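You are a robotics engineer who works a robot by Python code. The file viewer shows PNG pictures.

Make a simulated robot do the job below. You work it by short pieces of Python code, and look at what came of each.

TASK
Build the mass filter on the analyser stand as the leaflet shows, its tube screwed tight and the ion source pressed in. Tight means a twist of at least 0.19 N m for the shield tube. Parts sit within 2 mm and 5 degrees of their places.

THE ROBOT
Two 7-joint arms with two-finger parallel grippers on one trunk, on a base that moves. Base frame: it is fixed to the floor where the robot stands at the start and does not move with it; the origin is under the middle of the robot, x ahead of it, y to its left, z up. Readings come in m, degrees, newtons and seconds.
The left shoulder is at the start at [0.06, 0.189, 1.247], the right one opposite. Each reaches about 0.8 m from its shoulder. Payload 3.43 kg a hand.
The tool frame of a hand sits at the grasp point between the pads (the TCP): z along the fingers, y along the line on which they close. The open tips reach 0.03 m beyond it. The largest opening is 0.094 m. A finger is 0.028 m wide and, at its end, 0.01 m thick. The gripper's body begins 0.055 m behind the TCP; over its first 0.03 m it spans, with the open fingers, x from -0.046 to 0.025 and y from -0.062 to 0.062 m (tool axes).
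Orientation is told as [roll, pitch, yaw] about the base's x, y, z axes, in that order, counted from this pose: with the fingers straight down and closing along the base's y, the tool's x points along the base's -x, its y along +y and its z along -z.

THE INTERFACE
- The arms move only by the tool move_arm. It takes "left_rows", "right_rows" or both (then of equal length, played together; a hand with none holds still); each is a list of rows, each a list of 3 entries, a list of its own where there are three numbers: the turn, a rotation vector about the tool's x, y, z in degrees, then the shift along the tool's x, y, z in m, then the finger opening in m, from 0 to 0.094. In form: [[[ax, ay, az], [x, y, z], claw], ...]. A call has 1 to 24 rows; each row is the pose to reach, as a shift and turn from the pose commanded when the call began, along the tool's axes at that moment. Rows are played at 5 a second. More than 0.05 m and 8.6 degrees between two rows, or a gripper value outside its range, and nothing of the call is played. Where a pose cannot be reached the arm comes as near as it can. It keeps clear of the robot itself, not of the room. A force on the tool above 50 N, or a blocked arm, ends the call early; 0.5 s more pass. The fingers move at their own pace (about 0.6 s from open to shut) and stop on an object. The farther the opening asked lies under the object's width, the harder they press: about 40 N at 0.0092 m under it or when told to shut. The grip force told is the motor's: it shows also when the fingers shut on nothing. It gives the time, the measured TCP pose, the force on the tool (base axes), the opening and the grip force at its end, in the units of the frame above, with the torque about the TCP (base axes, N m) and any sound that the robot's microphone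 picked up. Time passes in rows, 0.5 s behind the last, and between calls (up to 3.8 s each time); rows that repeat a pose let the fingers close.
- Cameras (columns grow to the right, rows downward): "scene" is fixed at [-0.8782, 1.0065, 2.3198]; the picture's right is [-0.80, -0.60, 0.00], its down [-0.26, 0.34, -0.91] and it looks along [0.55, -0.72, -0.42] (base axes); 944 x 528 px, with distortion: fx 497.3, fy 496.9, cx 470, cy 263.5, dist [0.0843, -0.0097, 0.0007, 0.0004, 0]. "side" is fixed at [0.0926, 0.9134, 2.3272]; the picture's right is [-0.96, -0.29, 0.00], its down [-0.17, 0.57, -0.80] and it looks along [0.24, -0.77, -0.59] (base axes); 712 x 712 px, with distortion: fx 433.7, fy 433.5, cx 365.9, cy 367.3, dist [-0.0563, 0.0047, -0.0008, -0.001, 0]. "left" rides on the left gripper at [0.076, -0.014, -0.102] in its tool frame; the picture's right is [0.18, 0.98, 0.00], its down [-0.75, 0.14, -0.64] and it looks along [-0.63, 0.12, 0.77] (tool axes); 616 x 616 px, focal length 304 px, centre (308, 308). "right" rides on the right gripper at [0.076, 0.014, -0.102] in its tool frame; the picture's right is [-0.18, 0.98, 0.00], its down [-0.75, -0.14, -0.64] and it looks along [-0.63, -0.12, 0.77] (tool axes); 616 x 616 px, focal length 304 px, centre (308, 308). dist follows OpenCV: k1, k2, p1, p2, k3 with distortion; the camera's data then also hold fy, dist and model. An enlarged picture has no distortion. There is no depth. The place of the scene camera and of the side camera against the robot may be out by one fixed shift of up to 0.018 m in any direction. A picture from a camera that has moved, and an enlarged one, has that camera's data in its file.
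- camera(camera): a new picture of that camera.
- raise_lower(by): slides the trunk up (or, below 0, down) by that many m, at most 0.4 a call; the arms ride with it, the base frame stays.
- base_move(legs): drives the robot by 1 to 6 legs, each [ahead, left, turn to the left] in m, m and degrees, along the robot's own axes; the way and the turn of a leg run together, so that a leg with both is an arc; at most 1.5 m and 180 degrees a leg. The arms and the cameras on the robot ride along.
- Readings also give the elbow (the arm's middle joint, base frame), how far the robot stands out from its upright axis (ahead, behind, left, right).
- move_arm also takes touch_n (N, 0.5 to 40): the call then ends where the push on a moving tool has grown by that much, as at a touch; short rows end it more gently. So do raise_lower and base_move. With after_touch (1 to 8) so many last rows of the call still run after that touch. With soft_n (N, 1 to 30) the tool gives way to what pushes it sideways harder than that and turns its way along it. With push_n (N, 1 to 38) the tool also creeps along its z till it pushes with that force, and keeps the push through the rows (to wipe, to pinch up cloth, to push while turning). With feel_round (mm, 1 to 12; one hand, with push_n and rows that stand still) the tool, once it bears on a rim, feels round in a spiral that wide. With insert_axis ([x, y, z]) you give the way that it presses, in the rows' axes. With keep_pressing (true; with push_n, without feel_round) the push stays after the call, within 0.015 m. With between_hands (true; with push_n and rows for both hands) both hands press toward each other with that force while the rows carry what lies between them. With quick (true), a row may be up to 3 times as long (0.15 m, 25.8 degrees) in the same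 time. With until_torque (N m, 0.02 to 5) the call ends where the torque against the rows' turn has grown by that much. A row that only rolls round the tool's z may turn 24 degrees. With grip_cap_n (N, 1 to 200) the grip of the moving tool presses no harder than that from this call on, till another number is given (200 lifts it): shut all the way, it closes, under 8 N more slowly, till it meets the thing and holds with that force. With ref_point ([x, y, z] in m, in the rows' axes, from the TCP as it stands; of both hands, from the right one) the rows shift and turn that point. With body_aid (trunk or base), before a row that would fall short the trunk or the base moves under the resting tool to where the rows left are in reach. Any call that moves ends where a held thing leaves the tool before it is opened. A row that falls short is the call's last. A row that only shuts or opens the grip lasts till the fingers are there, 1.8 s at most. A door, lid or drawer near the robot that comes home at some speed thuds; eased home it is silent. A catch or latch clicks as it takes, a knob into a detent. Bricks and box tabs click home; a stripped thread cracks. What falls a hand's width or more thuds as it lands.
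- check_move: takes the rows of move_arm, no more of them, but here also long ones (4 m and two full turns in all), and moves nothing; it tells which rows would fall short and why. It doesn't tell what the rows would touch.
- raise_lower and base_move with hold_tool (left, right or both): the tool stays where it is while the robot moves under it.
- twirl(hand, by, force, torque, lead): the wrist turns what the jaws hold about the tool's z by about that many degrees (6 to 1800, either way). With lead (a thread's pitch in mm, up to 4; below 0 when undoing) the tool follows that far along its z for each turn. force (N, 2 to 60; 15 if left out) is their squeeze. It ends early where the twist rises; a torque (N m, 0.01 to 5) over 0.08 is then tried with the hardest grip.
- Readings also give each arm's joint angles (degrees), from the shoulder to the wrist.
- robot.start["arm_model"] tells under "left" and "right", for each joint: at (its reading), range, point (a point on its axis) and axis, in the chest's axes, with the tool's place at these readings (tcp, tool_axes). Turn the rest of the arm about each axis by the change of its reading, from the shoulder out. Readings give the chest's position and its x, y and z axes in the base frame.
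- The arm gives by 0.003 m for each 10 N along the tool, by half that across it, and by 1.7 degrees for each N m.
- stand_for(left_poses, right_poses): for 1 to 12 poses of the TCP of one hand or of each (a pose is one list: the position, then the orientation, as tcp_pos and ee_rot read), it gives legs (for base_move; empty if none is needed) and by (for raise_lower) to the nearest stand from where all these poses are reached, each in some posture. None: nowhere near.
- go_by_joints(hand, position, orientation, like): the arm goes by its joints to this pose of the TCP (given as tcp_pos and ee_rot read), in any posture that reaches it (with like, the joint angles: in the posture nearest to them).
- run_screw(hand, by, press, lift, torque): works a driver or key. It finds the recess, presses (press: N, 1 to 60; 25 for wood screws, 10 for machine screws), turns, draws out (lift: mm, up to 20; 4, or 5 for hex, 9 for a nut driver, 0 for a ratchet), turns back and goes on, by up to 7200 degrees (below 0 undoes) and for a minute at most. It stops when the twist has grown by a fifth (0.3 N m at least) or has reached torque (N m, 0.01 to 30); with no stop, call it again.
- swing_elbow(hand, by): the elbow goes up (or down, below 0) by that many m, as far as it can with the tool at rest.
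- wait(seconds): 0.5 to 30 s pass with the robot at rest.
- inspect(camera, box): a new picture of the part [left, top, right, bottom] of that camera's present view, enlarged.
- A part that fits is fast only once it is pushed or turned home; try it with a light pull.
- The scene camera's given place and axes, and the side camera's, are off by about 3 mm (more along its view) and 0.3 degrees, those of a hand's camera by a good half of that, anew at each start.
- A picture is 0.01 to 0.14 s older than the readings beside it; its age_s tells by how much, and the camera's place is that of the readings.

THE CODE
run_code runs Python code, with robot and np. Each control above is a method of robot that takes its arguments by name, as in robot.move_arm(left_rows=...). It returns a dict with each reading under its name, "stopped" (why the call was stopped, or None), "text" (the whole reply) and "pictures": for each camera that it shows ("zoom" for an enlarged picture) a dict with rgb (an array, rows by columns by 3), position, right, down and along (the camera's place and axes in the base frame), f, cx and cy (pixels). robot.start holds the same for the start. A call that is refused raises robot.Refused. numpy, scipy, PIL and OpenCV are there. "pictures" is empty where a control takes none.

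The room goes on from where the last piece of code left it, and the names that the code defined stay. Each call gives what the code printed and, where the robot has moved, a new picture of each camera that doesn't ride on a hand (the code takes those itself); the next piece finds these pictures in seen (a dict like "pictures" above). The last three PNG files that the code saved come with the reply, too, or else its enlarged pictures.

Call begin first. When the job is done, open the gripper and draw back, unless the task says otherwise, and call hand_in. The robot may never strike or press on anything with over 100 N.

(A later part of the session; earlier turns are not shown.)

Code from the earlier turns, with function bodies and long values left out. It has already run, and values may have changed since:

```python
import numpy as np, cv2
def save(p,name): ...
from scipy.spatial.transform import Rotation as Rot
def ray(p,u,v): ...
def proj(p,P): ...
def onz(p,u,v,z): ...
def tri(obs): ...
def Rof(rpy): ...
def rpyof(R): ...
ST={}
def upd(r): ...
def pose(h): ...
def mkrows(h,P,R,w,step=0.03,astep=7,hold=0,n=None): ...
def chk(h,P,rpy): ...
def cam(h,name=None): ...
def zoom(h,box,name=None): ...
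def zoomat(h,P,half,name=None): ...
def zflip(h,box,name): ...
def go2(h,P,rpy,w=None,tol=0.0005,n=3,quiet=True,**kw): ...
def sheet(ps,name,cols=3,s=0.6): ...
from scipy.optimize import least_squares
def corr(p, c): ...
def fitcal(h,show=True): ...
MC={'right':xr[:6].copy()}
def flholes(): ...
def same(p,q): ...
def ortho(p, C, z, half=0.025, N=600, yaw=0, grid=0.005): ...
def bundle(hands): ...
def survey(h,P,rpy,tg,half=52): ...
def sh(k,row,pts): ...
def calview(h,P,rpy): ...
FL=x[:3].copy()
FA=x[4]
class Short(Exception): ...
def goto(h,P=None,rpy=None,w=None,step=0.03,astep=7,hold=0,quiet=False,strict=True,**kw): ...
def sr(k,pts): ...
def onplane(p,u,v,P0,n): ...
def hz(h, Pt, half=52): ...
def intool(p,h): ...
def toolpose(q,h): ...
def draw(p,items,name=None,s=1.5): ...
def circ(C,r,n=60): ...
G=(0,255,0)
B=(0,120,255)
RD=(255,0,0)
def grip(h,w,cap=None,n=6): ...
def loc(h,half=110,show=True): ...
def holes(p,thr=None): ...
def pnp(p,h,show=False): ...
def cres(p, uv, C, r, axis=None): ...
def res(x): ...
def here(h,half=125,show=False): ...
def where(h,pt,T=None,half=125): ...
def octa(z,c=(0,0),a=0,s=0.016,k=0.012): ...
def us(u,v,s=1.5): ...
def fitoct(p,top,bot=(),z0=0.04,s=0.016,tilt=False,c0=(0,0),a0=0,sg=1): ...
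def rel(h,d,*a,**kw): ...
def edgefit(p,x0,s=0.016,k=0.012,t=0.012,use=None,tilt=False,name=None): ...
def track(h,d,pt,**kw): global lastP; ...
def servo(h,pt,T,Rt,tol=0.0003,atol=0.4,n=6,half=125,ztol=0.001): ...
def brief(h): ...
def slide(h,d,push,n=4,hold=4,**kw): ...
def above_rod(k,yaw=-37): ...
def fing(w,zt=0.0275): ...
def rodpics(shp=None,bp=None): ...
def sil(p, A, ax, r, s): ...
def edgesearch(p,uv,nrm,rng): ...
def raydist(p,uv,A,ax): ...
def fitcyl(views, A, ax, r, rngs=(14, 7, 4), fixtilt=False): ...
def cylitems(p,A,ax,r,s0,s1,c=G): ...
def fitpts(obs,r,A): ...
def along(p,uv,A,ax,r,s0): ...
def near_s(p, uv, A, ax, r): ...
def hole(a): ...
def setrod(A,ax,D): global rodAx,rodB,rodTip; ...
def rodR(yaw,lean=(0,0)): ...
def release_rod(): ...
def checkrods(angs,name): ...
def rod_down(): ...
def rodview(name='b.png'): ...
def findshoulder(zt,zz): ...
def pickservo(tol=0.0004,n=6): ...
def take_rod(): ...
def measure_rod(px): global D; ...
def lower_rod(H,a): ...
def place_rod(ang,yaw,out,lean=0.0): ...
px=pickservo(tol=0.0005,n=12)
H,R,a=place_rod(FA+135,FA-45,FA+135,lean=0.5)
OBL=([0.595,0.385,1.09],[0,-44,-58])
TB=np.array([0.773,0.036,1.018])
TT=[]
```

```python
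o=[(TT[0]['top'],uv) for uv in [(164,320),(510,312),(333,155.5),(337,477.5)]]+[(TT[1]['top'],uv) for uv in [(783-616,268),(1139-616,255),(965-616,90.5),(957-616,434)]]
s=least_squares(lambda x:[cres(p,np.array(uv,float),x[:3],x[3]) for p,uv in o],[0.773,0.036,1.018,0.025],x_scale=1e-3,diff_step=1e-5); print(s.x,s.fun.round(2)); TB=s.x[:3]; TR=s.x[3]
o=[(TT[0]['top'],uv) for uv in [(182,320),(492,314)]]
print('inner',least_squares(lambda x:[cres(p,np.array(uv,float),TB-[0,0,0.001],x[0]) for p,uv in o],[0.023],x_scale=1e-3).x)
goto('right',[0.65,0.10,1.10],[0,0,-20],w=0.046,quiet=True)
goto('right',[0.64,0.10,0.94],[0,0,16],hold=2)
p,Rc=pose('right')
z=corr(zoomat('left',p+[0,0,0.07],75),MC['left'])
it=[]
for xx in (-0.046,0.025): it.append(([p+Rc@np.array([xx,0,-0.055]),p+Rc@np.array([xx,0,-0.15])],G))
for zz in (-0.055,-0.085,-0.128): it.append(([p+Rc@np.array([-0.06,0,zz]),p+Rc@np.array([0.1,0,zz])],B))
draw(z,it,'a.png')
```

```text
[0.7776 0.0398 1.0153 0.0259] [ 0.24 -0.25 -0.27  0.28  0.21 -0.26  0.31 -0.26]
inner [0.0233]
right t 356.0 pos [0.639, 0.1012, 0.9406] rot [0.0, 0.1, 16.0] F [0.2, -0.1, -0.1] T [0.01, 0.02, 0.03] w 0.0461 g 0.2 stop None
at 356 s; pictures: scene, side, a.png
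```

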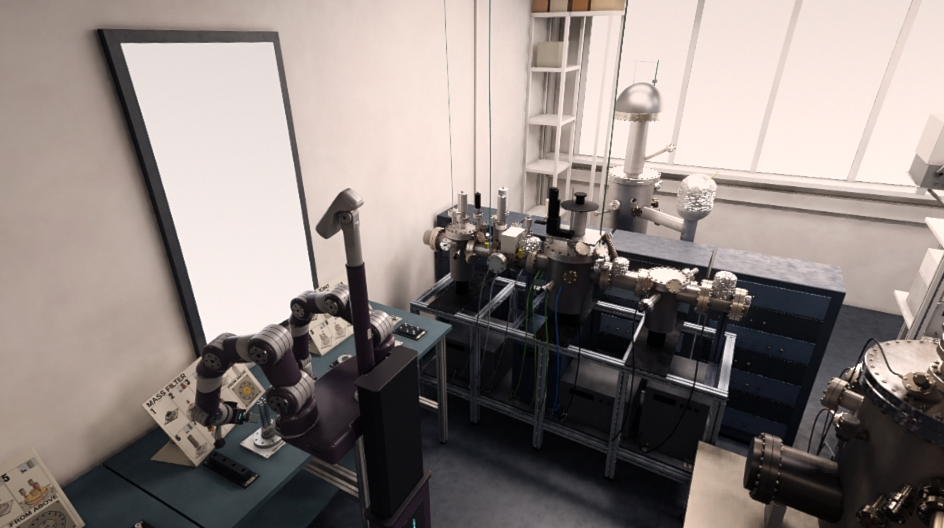

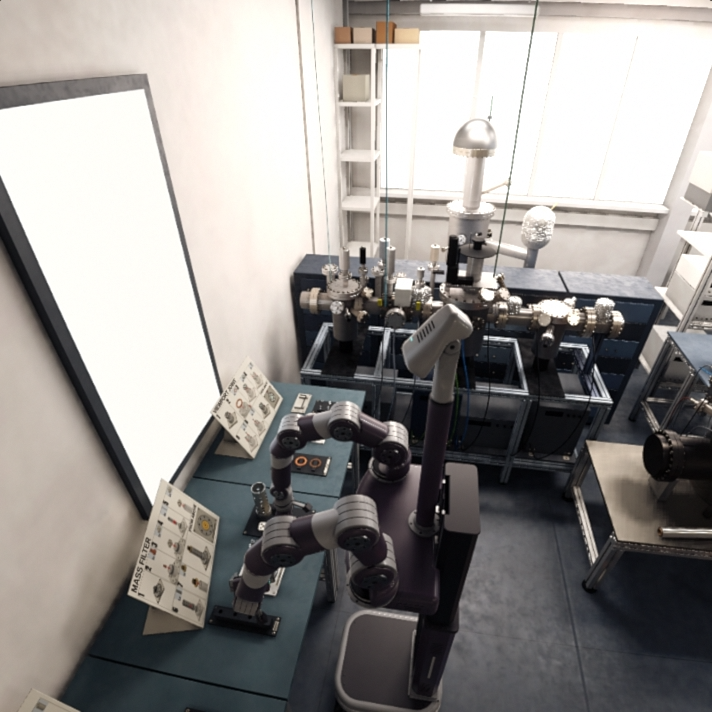

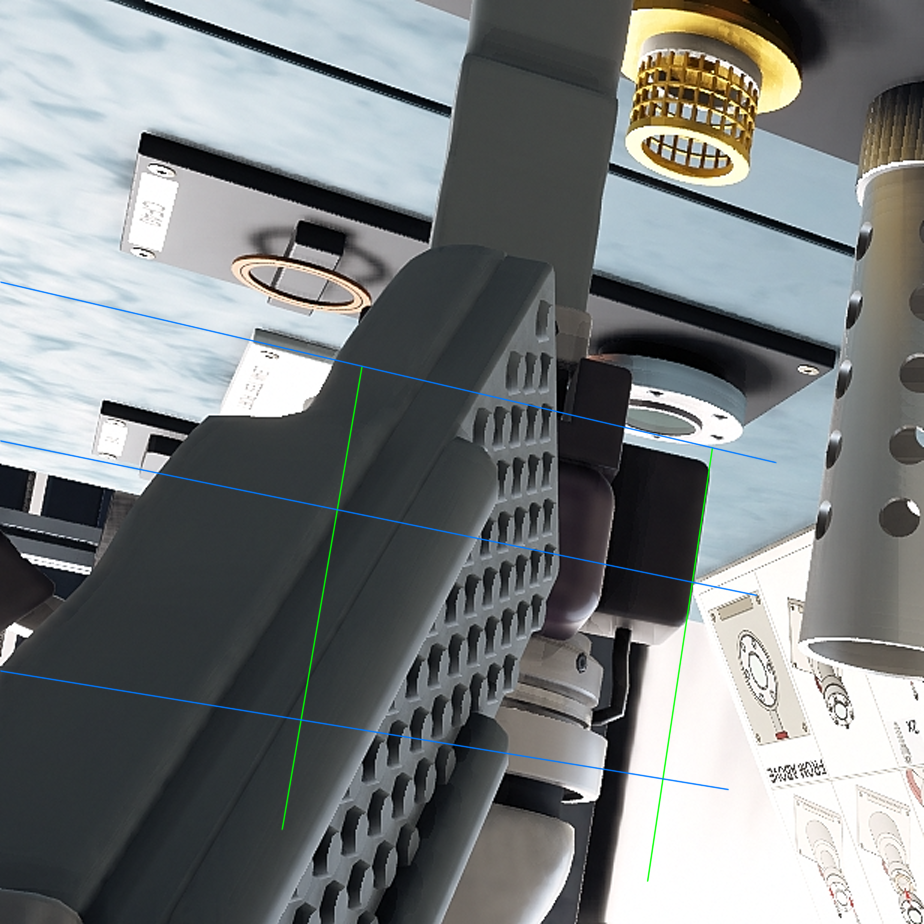

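```python
Rb=Rof([0,-4,-73.9]); SO=np.array([-0.008,-0.0006,0.0])
goto('right',[0.70,0.125,0.96],Rb,quiet=True)
spB=np.array([0.7468,0.102,0.8715])
Pg=spB-Rb@np.array([-0.008,-0.0006,0.0165]); print(Pg)
back=-np.array([np.cos(np.radians(-73.9)),np.sin(np.radians(-73.9)),0])
goto('right',Pg+back*0.006+[0,0,0.035],Rb,step=0.012,hold=1,touch_n=5)
z=hz('right',[-0.012,0,0.05],60); zt=intool(z,'right'); tp,tR=toolpose(z,'right')
draw(z,[(octa(spB[2],spB[:2],16.1),G)],'a.png'); cam('left','b.png')
```

```text
[0.7448 0.1109 0.8874]
right t 361.7 pos [0.7436, 0.1183, 0.9215] rot [0.4, -4.1, -73.9] F [0.6, 0.8, 0.7] T [-0.01, 0.01, -0.01] w 0.0461 g 0.1 stop None
at 362 s; pictures: scene, side, a.png, b.png
```

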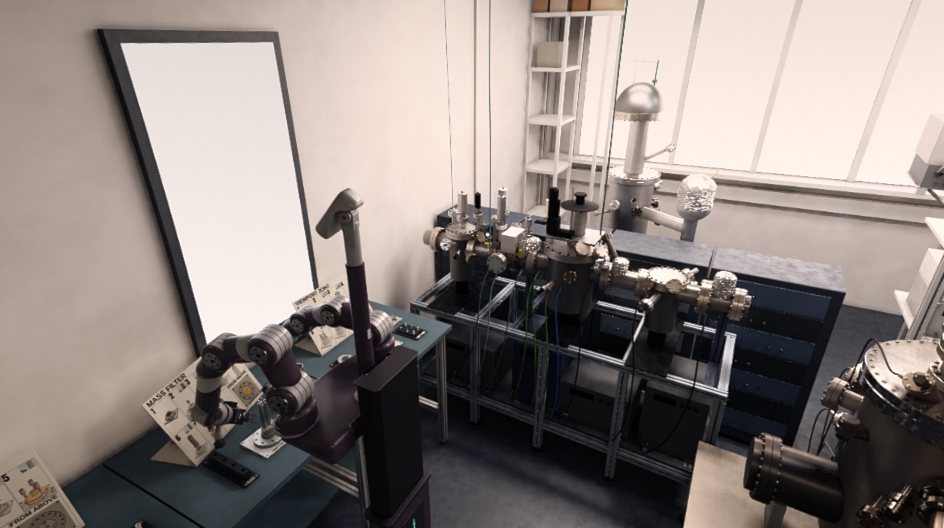

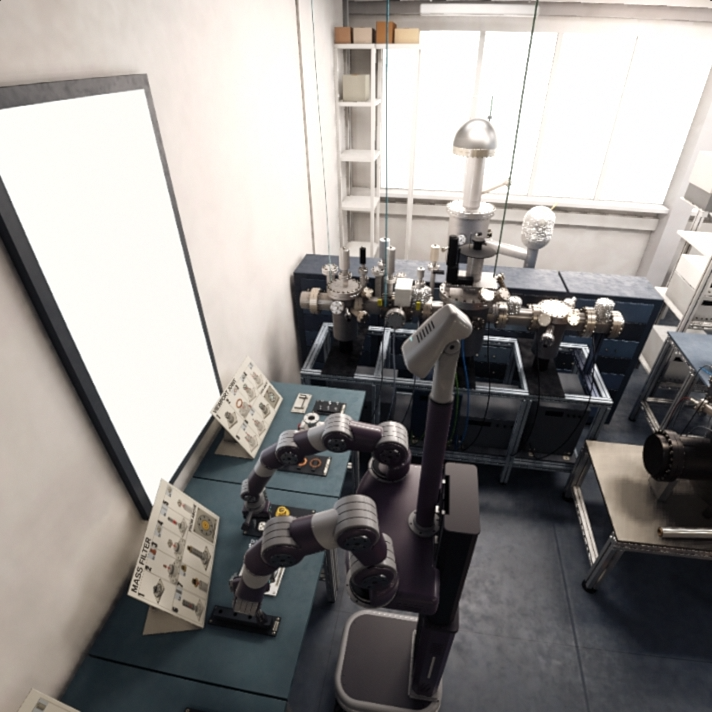

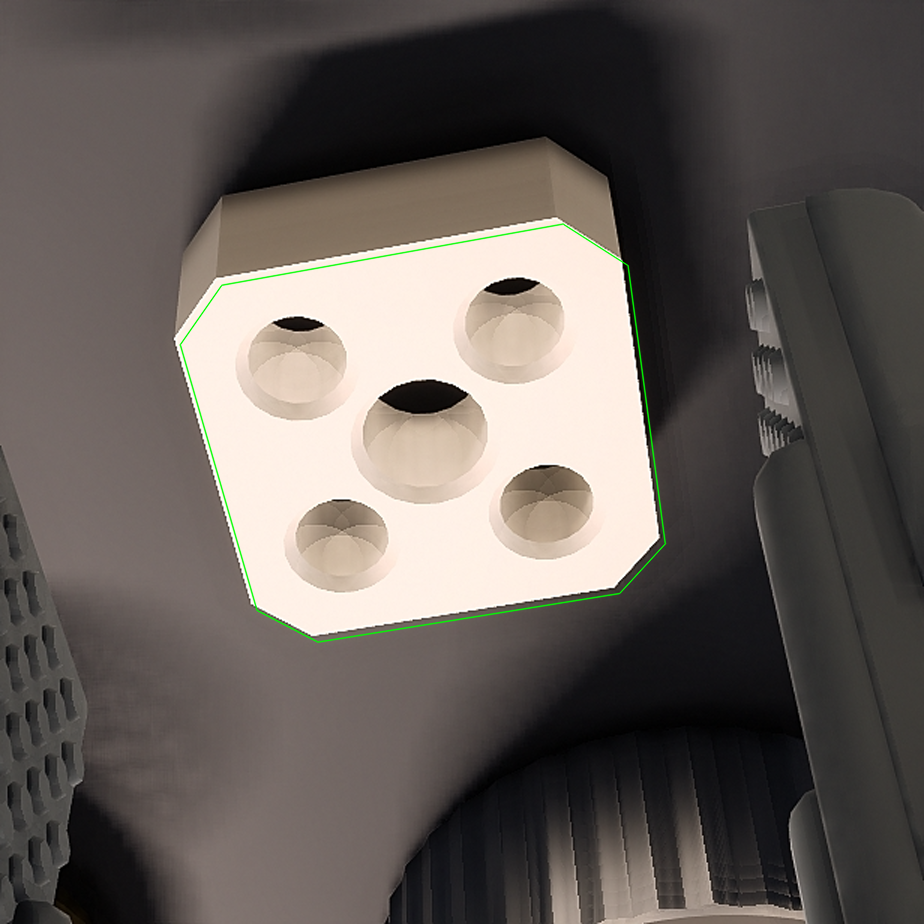

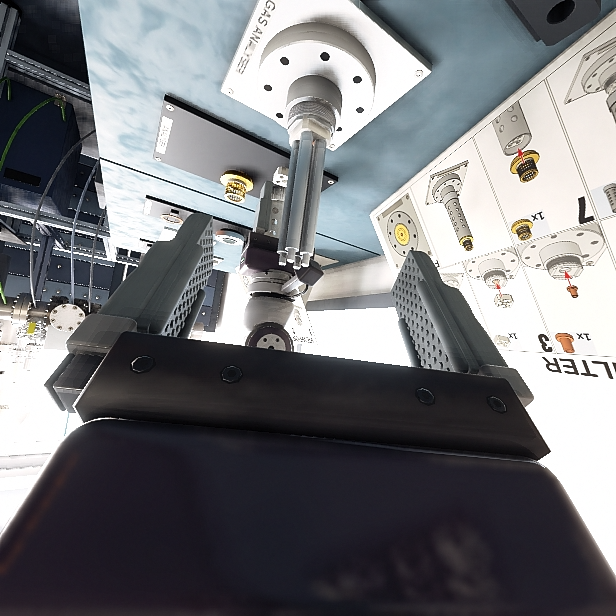

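```python
tpm=(tp+pose('right')[0])/2
d=Pg+[0,0.0005,0]-tpm; d[2]=0.893-tpm[2]
rel('right',d,step=0.004,touch_n=4)
rel('right',[0,0,-0.008],step=0.001,touch_n=2.5)
rel('right',[0,0,0.001],step=0.002)
z0=hz('right',[-0.008,0,0.02],60)
grip('right',0.0,35)
z1=hz('right',[-0.008,0,0.02],60); Rgrip=toolpose(z1,'right')[1]
rel('right',back*0.002+[0,0,0.005],step=0.002,hold=3)
z2=hz('right',[-0.008,0,0.02],60); zt=intool(z2,'right')
sheet([z0,z1],'a.png',2,1); draw(zt,[],'b.png')
```

```text
right t 363.7 pos [0.7447, 0.1127, 0.8943] rot [0.4, -4.1, -73.9] F [-0.3, -0.3, -0.2] T [0.01, 0.0, 0.01] w 0.0461 g 0.0 stop None
right t 365.7 pos [0.7449, 0.1113, 0.8883] rot [0.4, -4.0, -73.8] F [-0.2, -0.1, 0.8] T [0.03, 0.01, 0.01] w 0.0461 g 0.0 stop stopped in row 8 (right hand): the force on the tool changed by as much as was asked; the commanded pose now lies on the row's line, as far along as the tool got
right t 366.2 pos [0.7437, 0.1109, 0.8899] rot [0.5, -4.2, -73.9] F [0.2, 0.5, 0.6] T [-0.01, -0.03, 0.0] w 0.0461 g 0.0 stop None
right t 368.0 pos [0.7439, 0.1111, 0.8897] rot [0.2, -4.2, -73.8] F [-0.5, 0.0, 0.5] T [0.01, 0.0, 0.01] w 0.0317 g 31.9 stop None
right t 369.3 pos [0.7435, 0.1137, 0.8936] rot [0.2, -4.2, -73.8] F [1.1, -0.4, 0.1] T [0.01, -0.01, 0.0] w 0.0317 g 31.6 stop None
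at 369 s; pictures: scene, side, a.png, b.png
```

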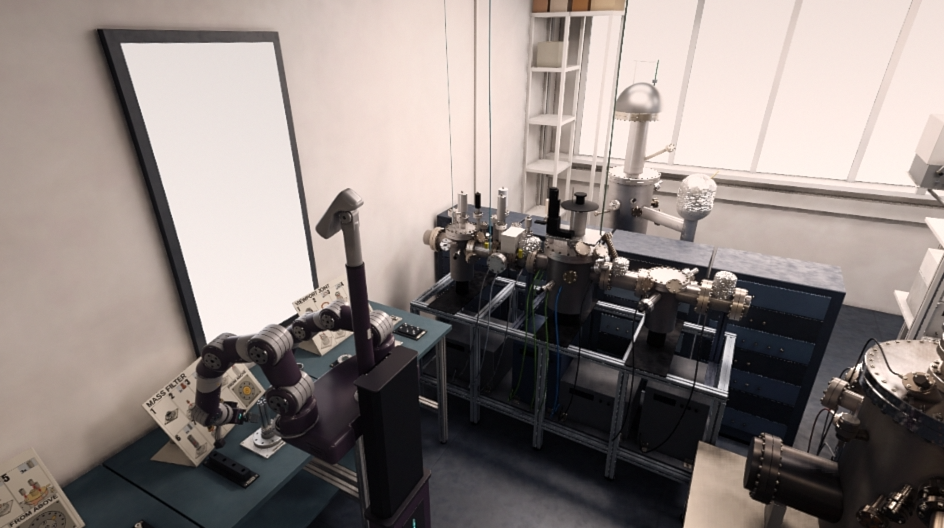

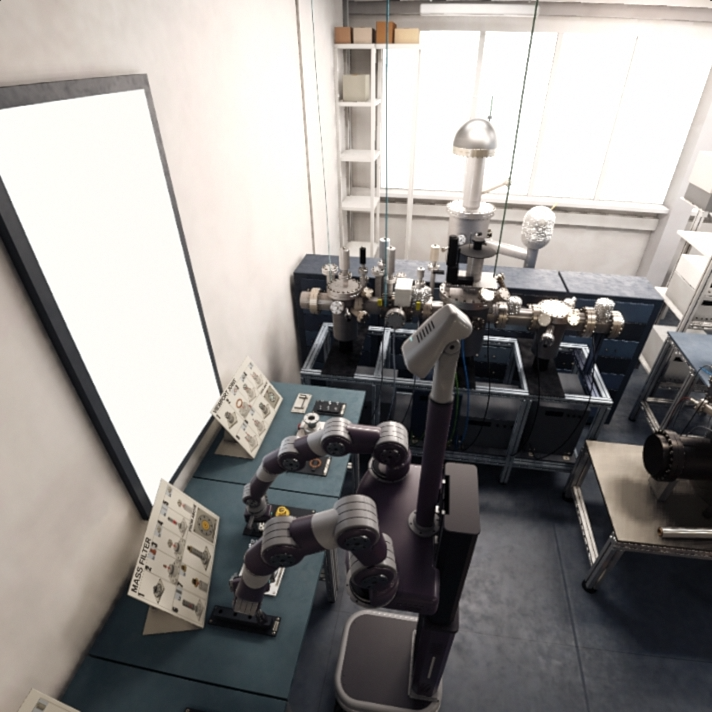

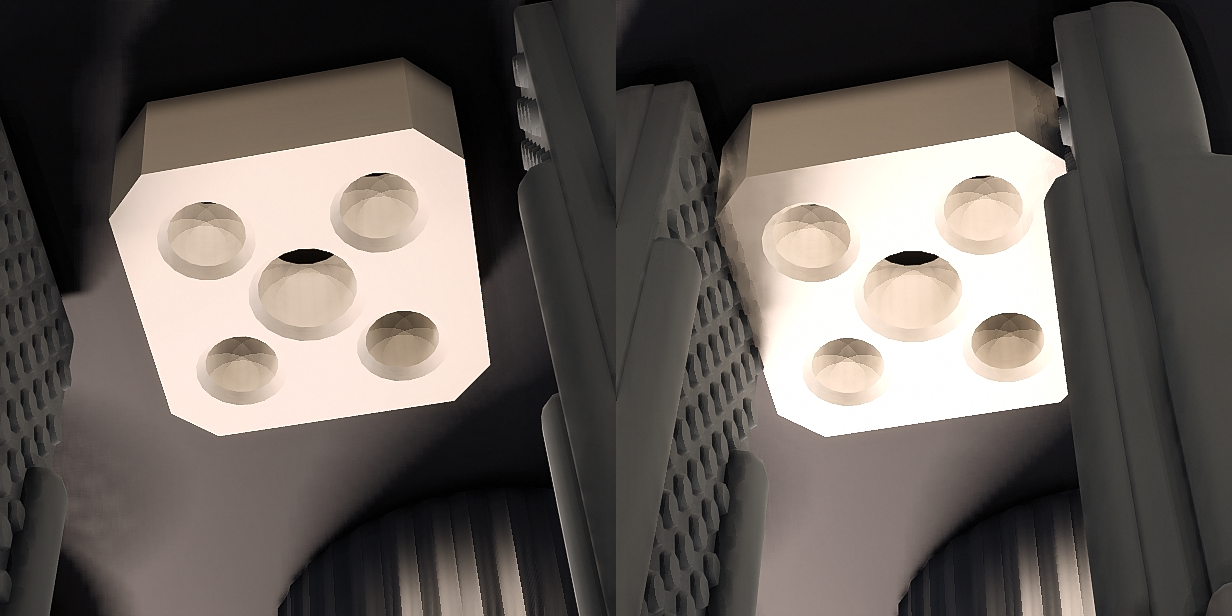

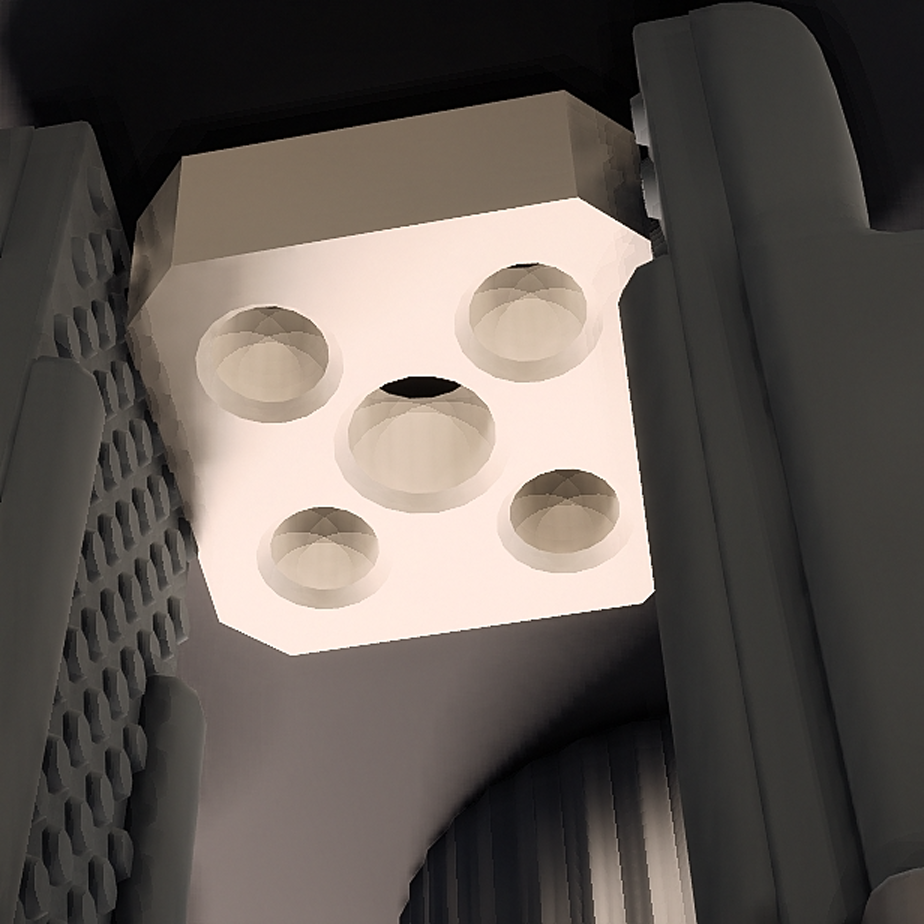

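```python
fB=fitoct(zt,[us(*a) for a in [(173,265),(578,197),(650,240),(645,603),(291,656),(219,622)]],[us(*a) for a in [(182,156),(565,90)]],z0=0.017,c0=(-0.008,-0.0006),tilt=True)
print('expected tilt',Rot.from_matrix(Rgrip.T@Rof([0,0,-73.8])).as_euler('xyz',degrees=True))
rel('right',back*0.012+[0,0,0.03],step=0.006)
assert ST['right_width']>0.03
goto('right',[0.73,0.125,1.12],Rb,step=0.02,quiet=True)
goto('right',[0.68,0.18,1.125],[0,-4,FA],step=0.02,quiet=True)
Rs=Rot.from_euler('xyz',[fB[6],fB[7],fB[3]],degrees=True).as_matrix()
spP=fB[:3]+Rs@[0,0,0.012]; Rt=Rof([0,0,FA])@Rs.T; print(rpyof(Rt),spP)
goto('right',np.array([FL[0],FL[1],1.068])-Rt@spP,Rt,step=0.015,hold=2)
upd(robot.wait(seconds=0.5))
def spview():
    qL=loc('left',70); qR=loc('right',90); tp,tR=toolpose(qR,'right')
    zL=same(zoomat('left',[FL[0],FL[1],1.052],40),qL); zR=same(hz('right',[-0.008,0,0.035],65),qR)
    it=[((octa(0)@Rs.T+fB[:3])@tR.T+tp,G),((octa(0.012)@Rs.T+fB[:3])@tR.T+tp,B)]
    for a in FA+45+90*np.arange(4): it.append((circ(hole(a)+[0,0,0.1194],0.0032),RD))
    sheet([draw(zL,it),draw(zR,it)],'a.png',2,1); return zL,zR,tp,tR
zL,zR,tp,tR=spview()
```

```text
fit xyz [-8.79 -0.77 20.95] yaw 0.00 k 12.14 t 12.32 tilt 0.30 3.19 rms px 0.72
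expected tilt [ 0.3776  4.1432 -0.0118]
right t 370.9 pos [0.7401, 0.1264, 0.9241] rot [0.2, -4.2, -73.8] F [0.6, 0.1, -0.8] T [-0.03, 0.0, 0.01] w 0.0317 g 32.1 stop None
[ 0.2972 -3.1949  7.9416] [-0.0081 -0.0008  0.0329]
right t 378.1 pos [0.6607, 0.2623, 1.1012] rot [0.2, -3.1, 7.6] F [0.9, 1.0, -0.7] T [0.01, 0.02, -0.02] w 0.0317 g 31.7 stop None
pnp left n 6 rms mm 0.010 shift [-0.54  0.92  0.83] deg [-0.05  0.02 -0.1 ]
pnp right n 7 rms mm 0.029 shift [ 0.07 -0.19  1.4 ] deg [-0.02  0.01 -0.04]
at 379 s; pictures: scene, side, a.png
```

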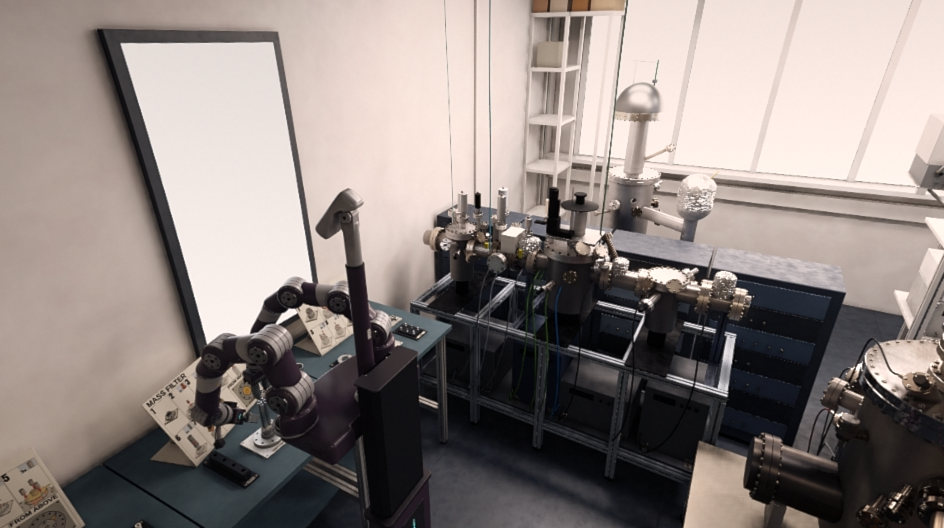

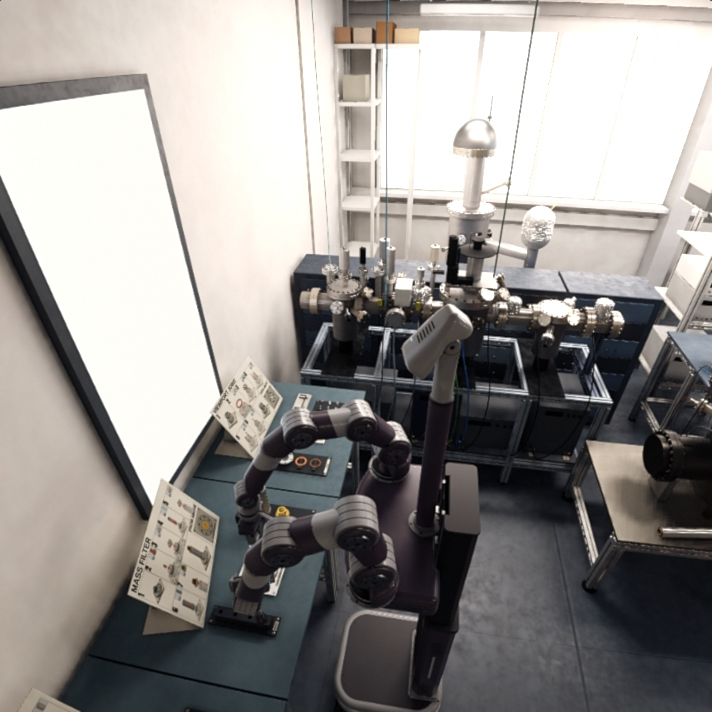

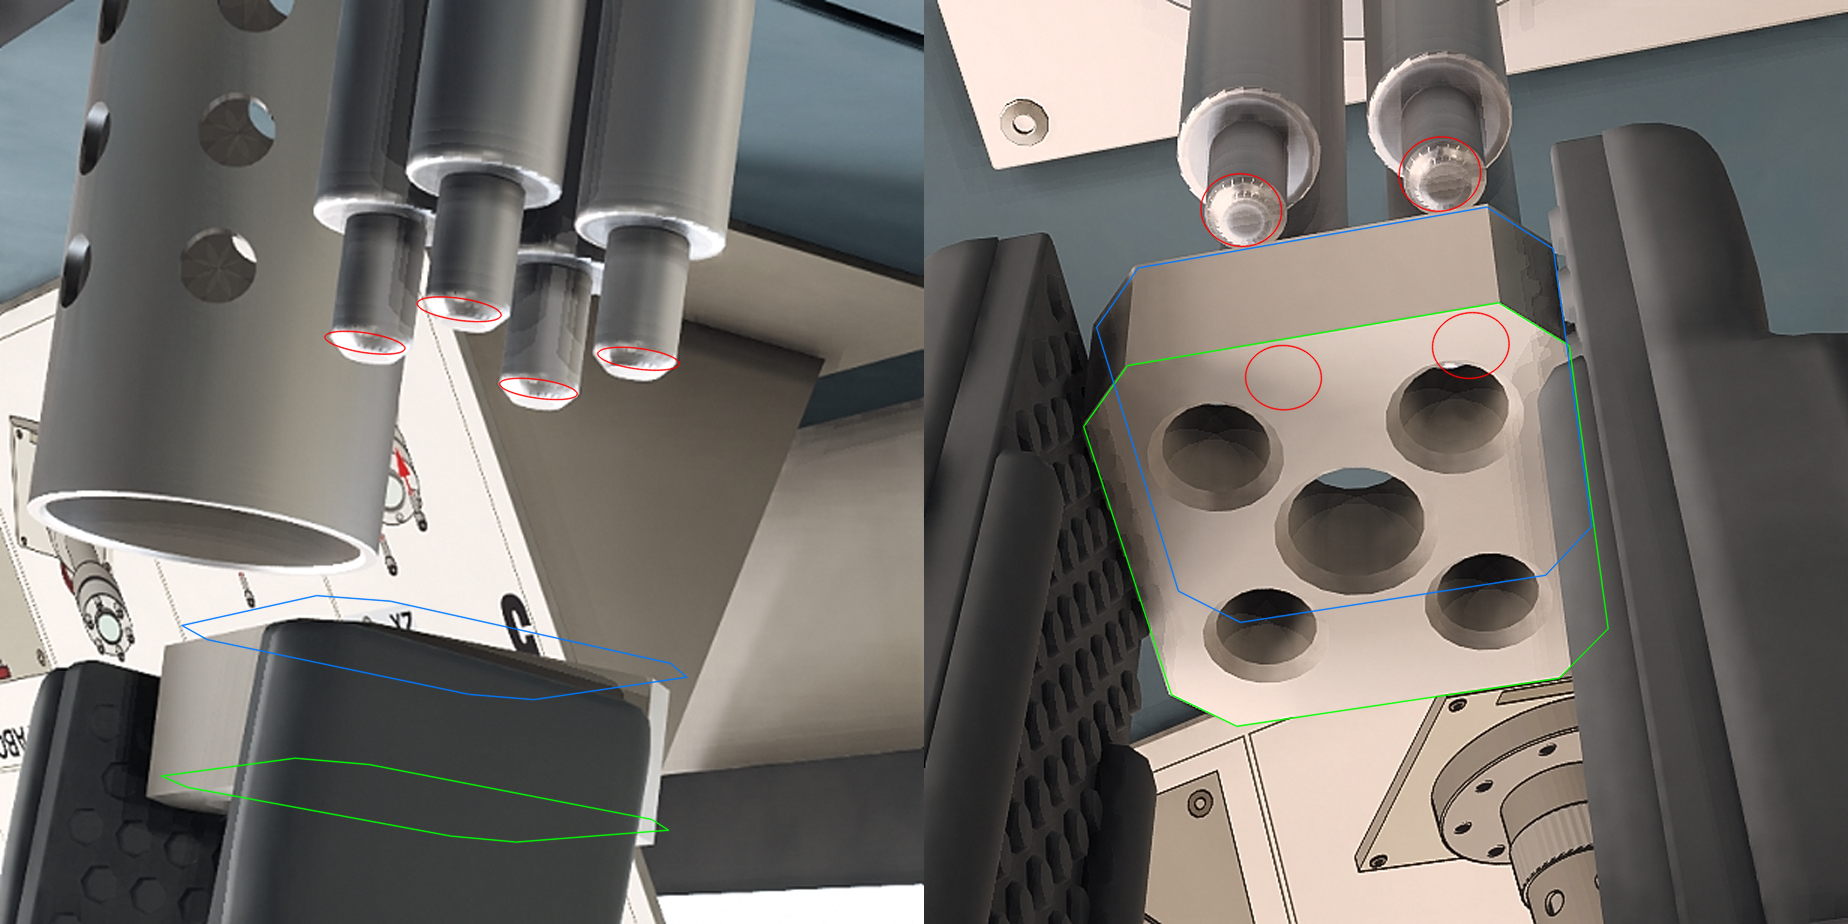

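```python
obs=[(zL,us(148,795),0),(zL,us(164,647),1),(zL,us(653,844),0),(zL,us(669,688),1)]+[(zR,us(u-924,v),0) for u,v in [(1127,366),(1500,303),(1560,678),(1237,726),(1170,694)]]+[(zR,us(u-924,v),1) for u,v in [(1133,266),(1487,204)]]
def res(x):
    R=Rot.from_euler('xyz',x[3:6],degrees=True).as_matrix(); o=[]
    for p,uv,b in obs:
        M=(octa(0.01185*b,s=x[6],k=x[6]*0.75)[:8]@R.T+x[:3])@tR.T+tp; P=proj(p,M); o+=list(P[np.linalg.norm(P-uv,axis=1).argmin()]-uv)
    return np.r_[o,(x[3]-0.3)*2,(x[4]-4.1)*1,(x[6]-0.0159)*5000]
s=least_squares(res,[-0.0075,-0.0006,0.019,0.3,4,0,0.0159],x_scale=[1e-3]*3+[1]*3+[1e-3]); print(s.x[:3]*1000,s.x[3:],s.fun.round(1))
fB[:3]=s.x[:3]; Rs=Rot.from_euler('xyz',s.x[3:6],degrees=True).as_matrix()
spP=fB[:3]+Rs@[0,0,0.01185]; Rt=Rof([0,0,FA])@Rs.T; print(rpyof(Rt),spP)
PT=np.array([FL[0]+0.0003,FL[1]+0.0002,0])
servo('right',spP,PT+[0,0,1.056],Rt,tol=0.001,half=90,n=2)
servo('right',spP,PT+[0,0,1.0478],Rt,tol=0.0004,half=90,atol=0.6,n=8)
zL,zR,tp,tR=spview()
```

```text
[-7.751  -0.5491 19.3765] [0.5422 4.1298 0.0493 0.0159] [-0.6  0.8  0.6 -0.4  0.6 -1.   0.4  1.6 -0.9  0.4  0.1 -0.3 -0.1 -1.2 -0.7 -0.5 -0.   0.1  1.2  0.2  0.   0.1  0.5  0.   0. ]
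[ 0.5401 -4.1301  7.9684] [-0.0069 -0.0007  0.0312]
  err mm [  3.77   0.94 -13.75] deg [ 0.44 -1.1   0.33]
  err mm [ 0.45 -0.19  0.13] deg [ 0.03  0.23 -0.03]
  err mm [ 0.44 -0.19 -8.08] deg [ 0.03  0.22 -0.03]
  err mm [-0.24  1.29 -1.07] deg [ 0.04  0.19 -0.03]
  err mm [-0.02 -0.44  0.02] deg [ 0.08  0.22 -0.02]
  err mm [-1.63  0.89  0.08] deg [-0.01  0.17 -0.04]
  err mm [ 0.91 -0.34 -0.02] deg [ 0.03  0.2  -0.03]
  err mm [-0.06 -0.03 -0.06] deg [ 0.01  0.12 -0.01]
pnp left n 6 rms mm 0.009 shift [-0.49  0.94  0.71] deg [-0.05  0.02 -0.1 ]
pnp right n 6 rms mm 0.009 shift [ 0.7  -0.53  1.07] deg [-0.    0.07 -0.04]
at 384 s; pictures: scene, side, a.png
```

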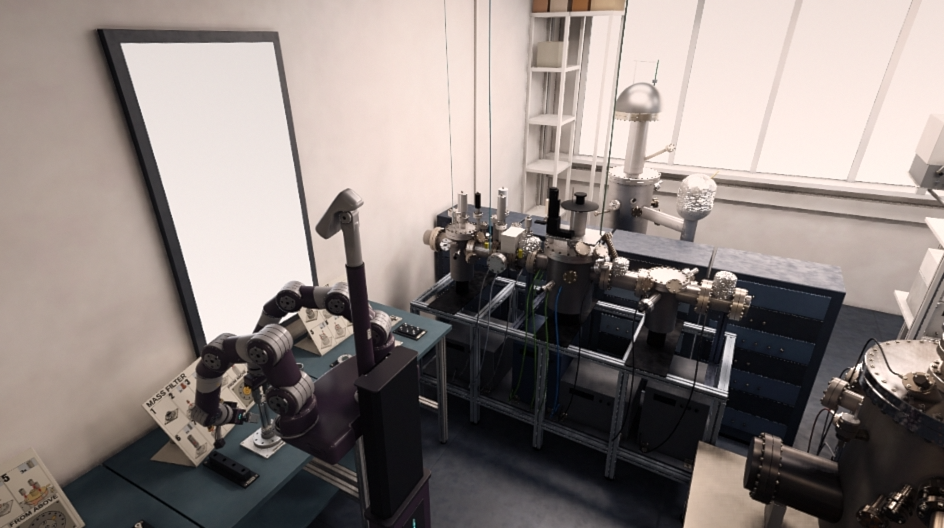

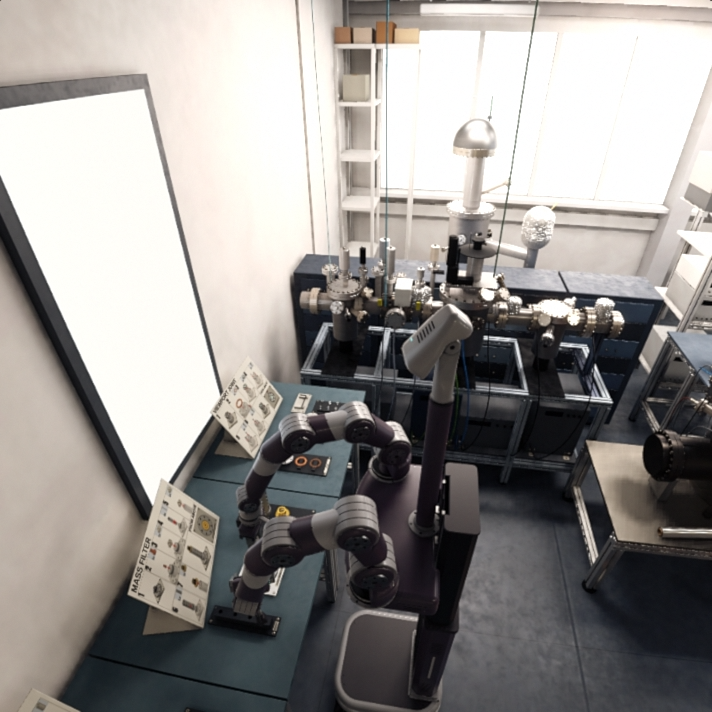

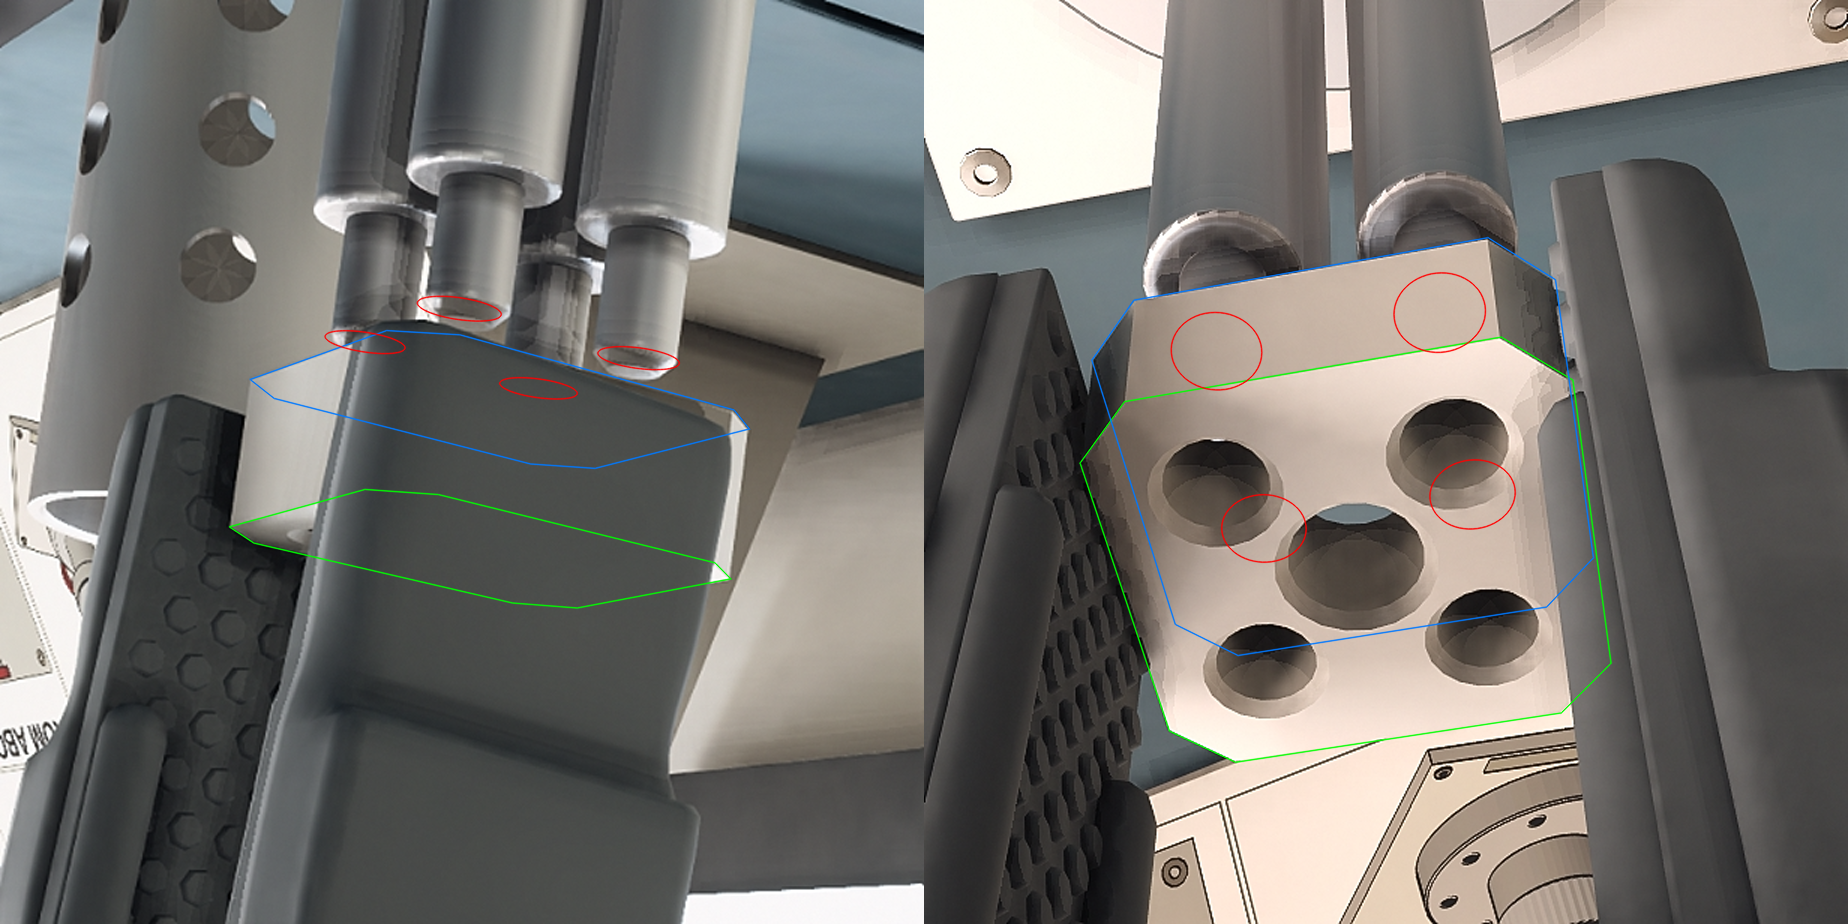

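```python
rel('right',[0,0,-0.016],step=0.0015,touch_n=4)
P,tp,tR,q=where('right',spP,half=90)
zL,zR,tp,tR=spview()
```

```text
right t 386.7 pos [0.6625, 0.2626, 1.0649] rot [0.4, -4.3, 8.0] F [0.4, 0.0, 0.3] T [-0.05, -0.03, -0.03] w 0.0317 g 31.8 stop stopped in row 11 (right hand): the force on the tool changed by as much as was asked; the commanded pose now lies on the row's line, as far along as the tool got
  point [0.6717 0.2632 1.0336] off axis mm [0.24 0.58] rpy [ 0.45 -4.35  8.  ]
pnp left n 6 rms mm 0.010 shift [-0.4   0.94  0.81] deg [-0.05  0.02 -0.09]
pnp right n 6 rms mm 0.015 shift [0.61 0.28 1.63] deg [-0.03  0.02 -0.03]
at 387 s; pictures: scene, side, a.png
```

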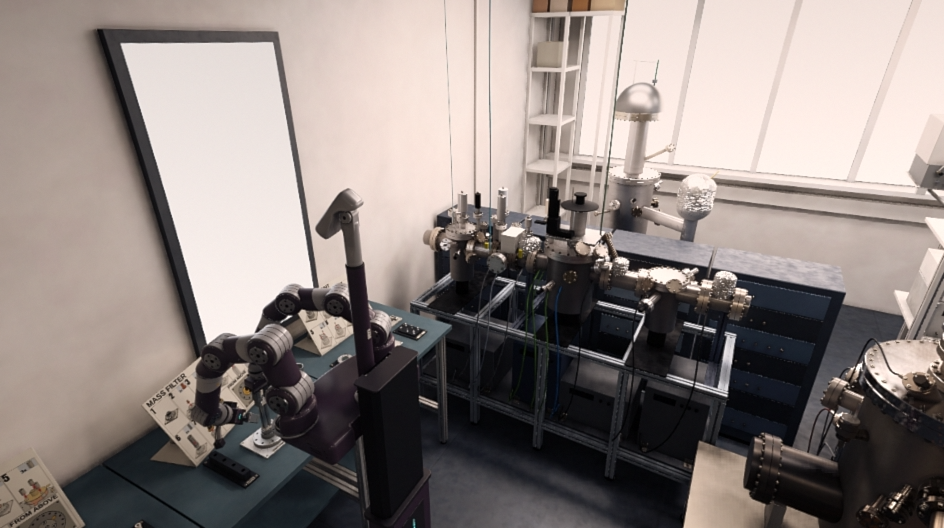

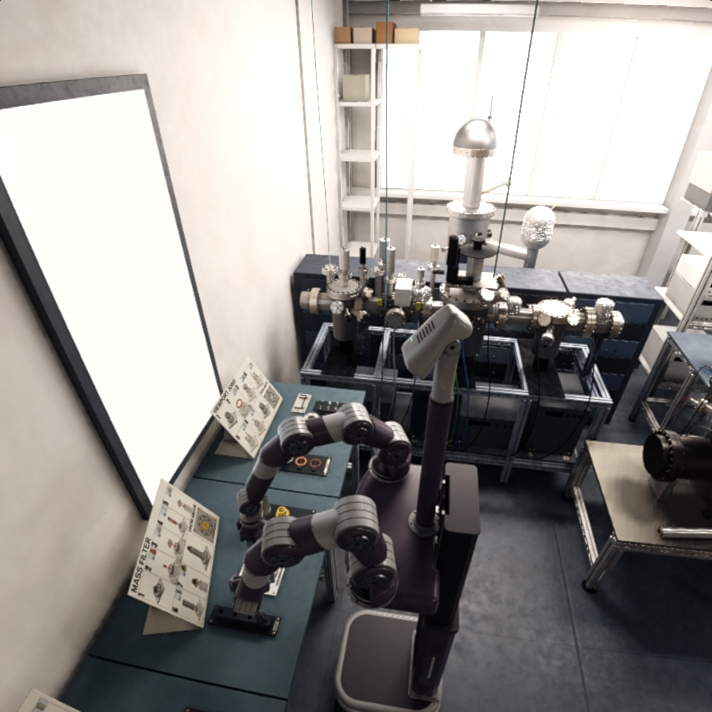

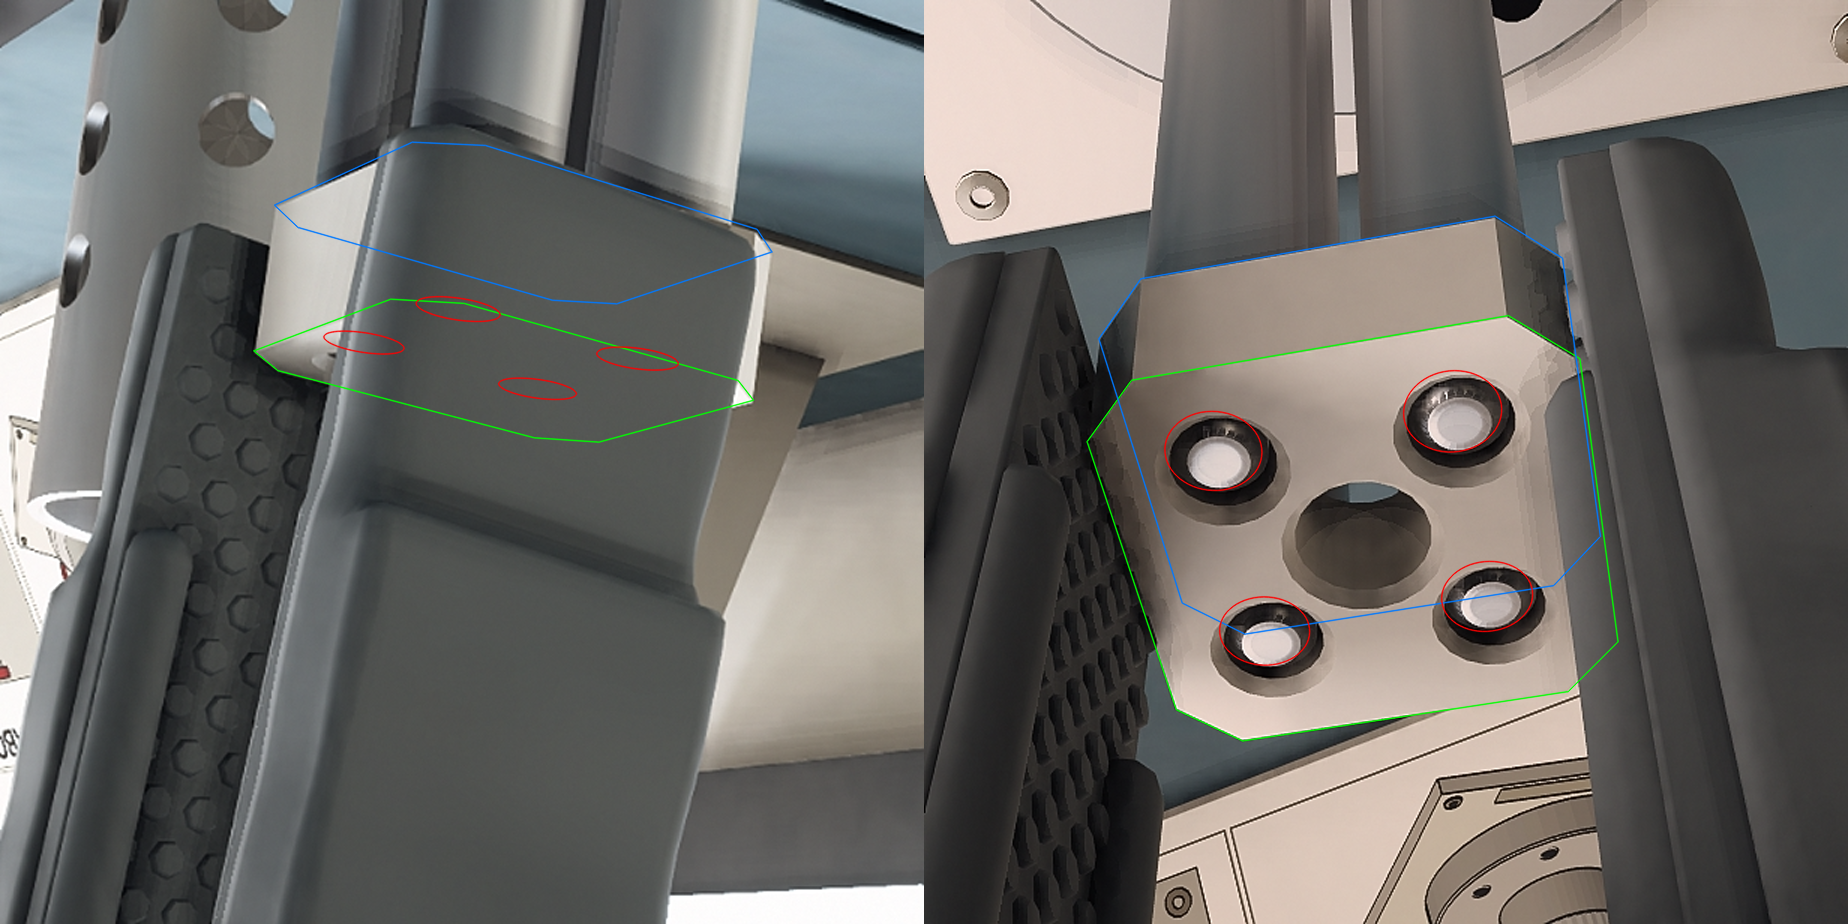

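```python
grip('right',0.05,n=4)
rel('right',[0,0,0.05],step=0.008)
qL=loc('left',70); zL=same(zoomat('left',[FL[0],FL[1],0.985],95),qL)
it=[(octa(1.0455,FL[:2],FA),G),(octa(0.924,FL[:2],FA),G)]
a=draw(zL,it)
qR=loc('right',90); zR=same(zoomat('right',[FL[0],FL[1],1.04],45),qR); b=draw(zR,it); sheet([a,b],'a.png',2,1)
print(ST['trunk travel left (down, up)'])
chk('right',[FL[0],FL[1],1.225],[0,0,8])
chk('right',[TB[0],TB[1],1.08],[0,0,8])
```

```text
right t 387.8 pos [0.6635, 0.2626, 1.064] rot [0.4, -4.2, 8.0] F [0.0, 0.3, 0.0] T [0.0, -0.04, 0.01] w 0.0493 g 0.2 stop None
right t 389.6 pos [0.6619, 0.2624, 1.1158] rot [0.4, -4.3, 8.0] F [-0.1, -0.4, 0.2] T [0.0, -0.02, -0.02] w 0.0493 g 0.0 stop None
pnp left n 6 rms mm 0.012 shift [-0.52  0.87  0.75] deg [-0.06  0.02 -0.09]
pnp right n 7 rms mm 0.018 shift [-0.15  0.06  0.76] deg [-0.    0.   -0.04]
[-0.95, 0.04]
every row is in reach
every row is in reach
at 390 s; pictures: scene, side, a.png
```

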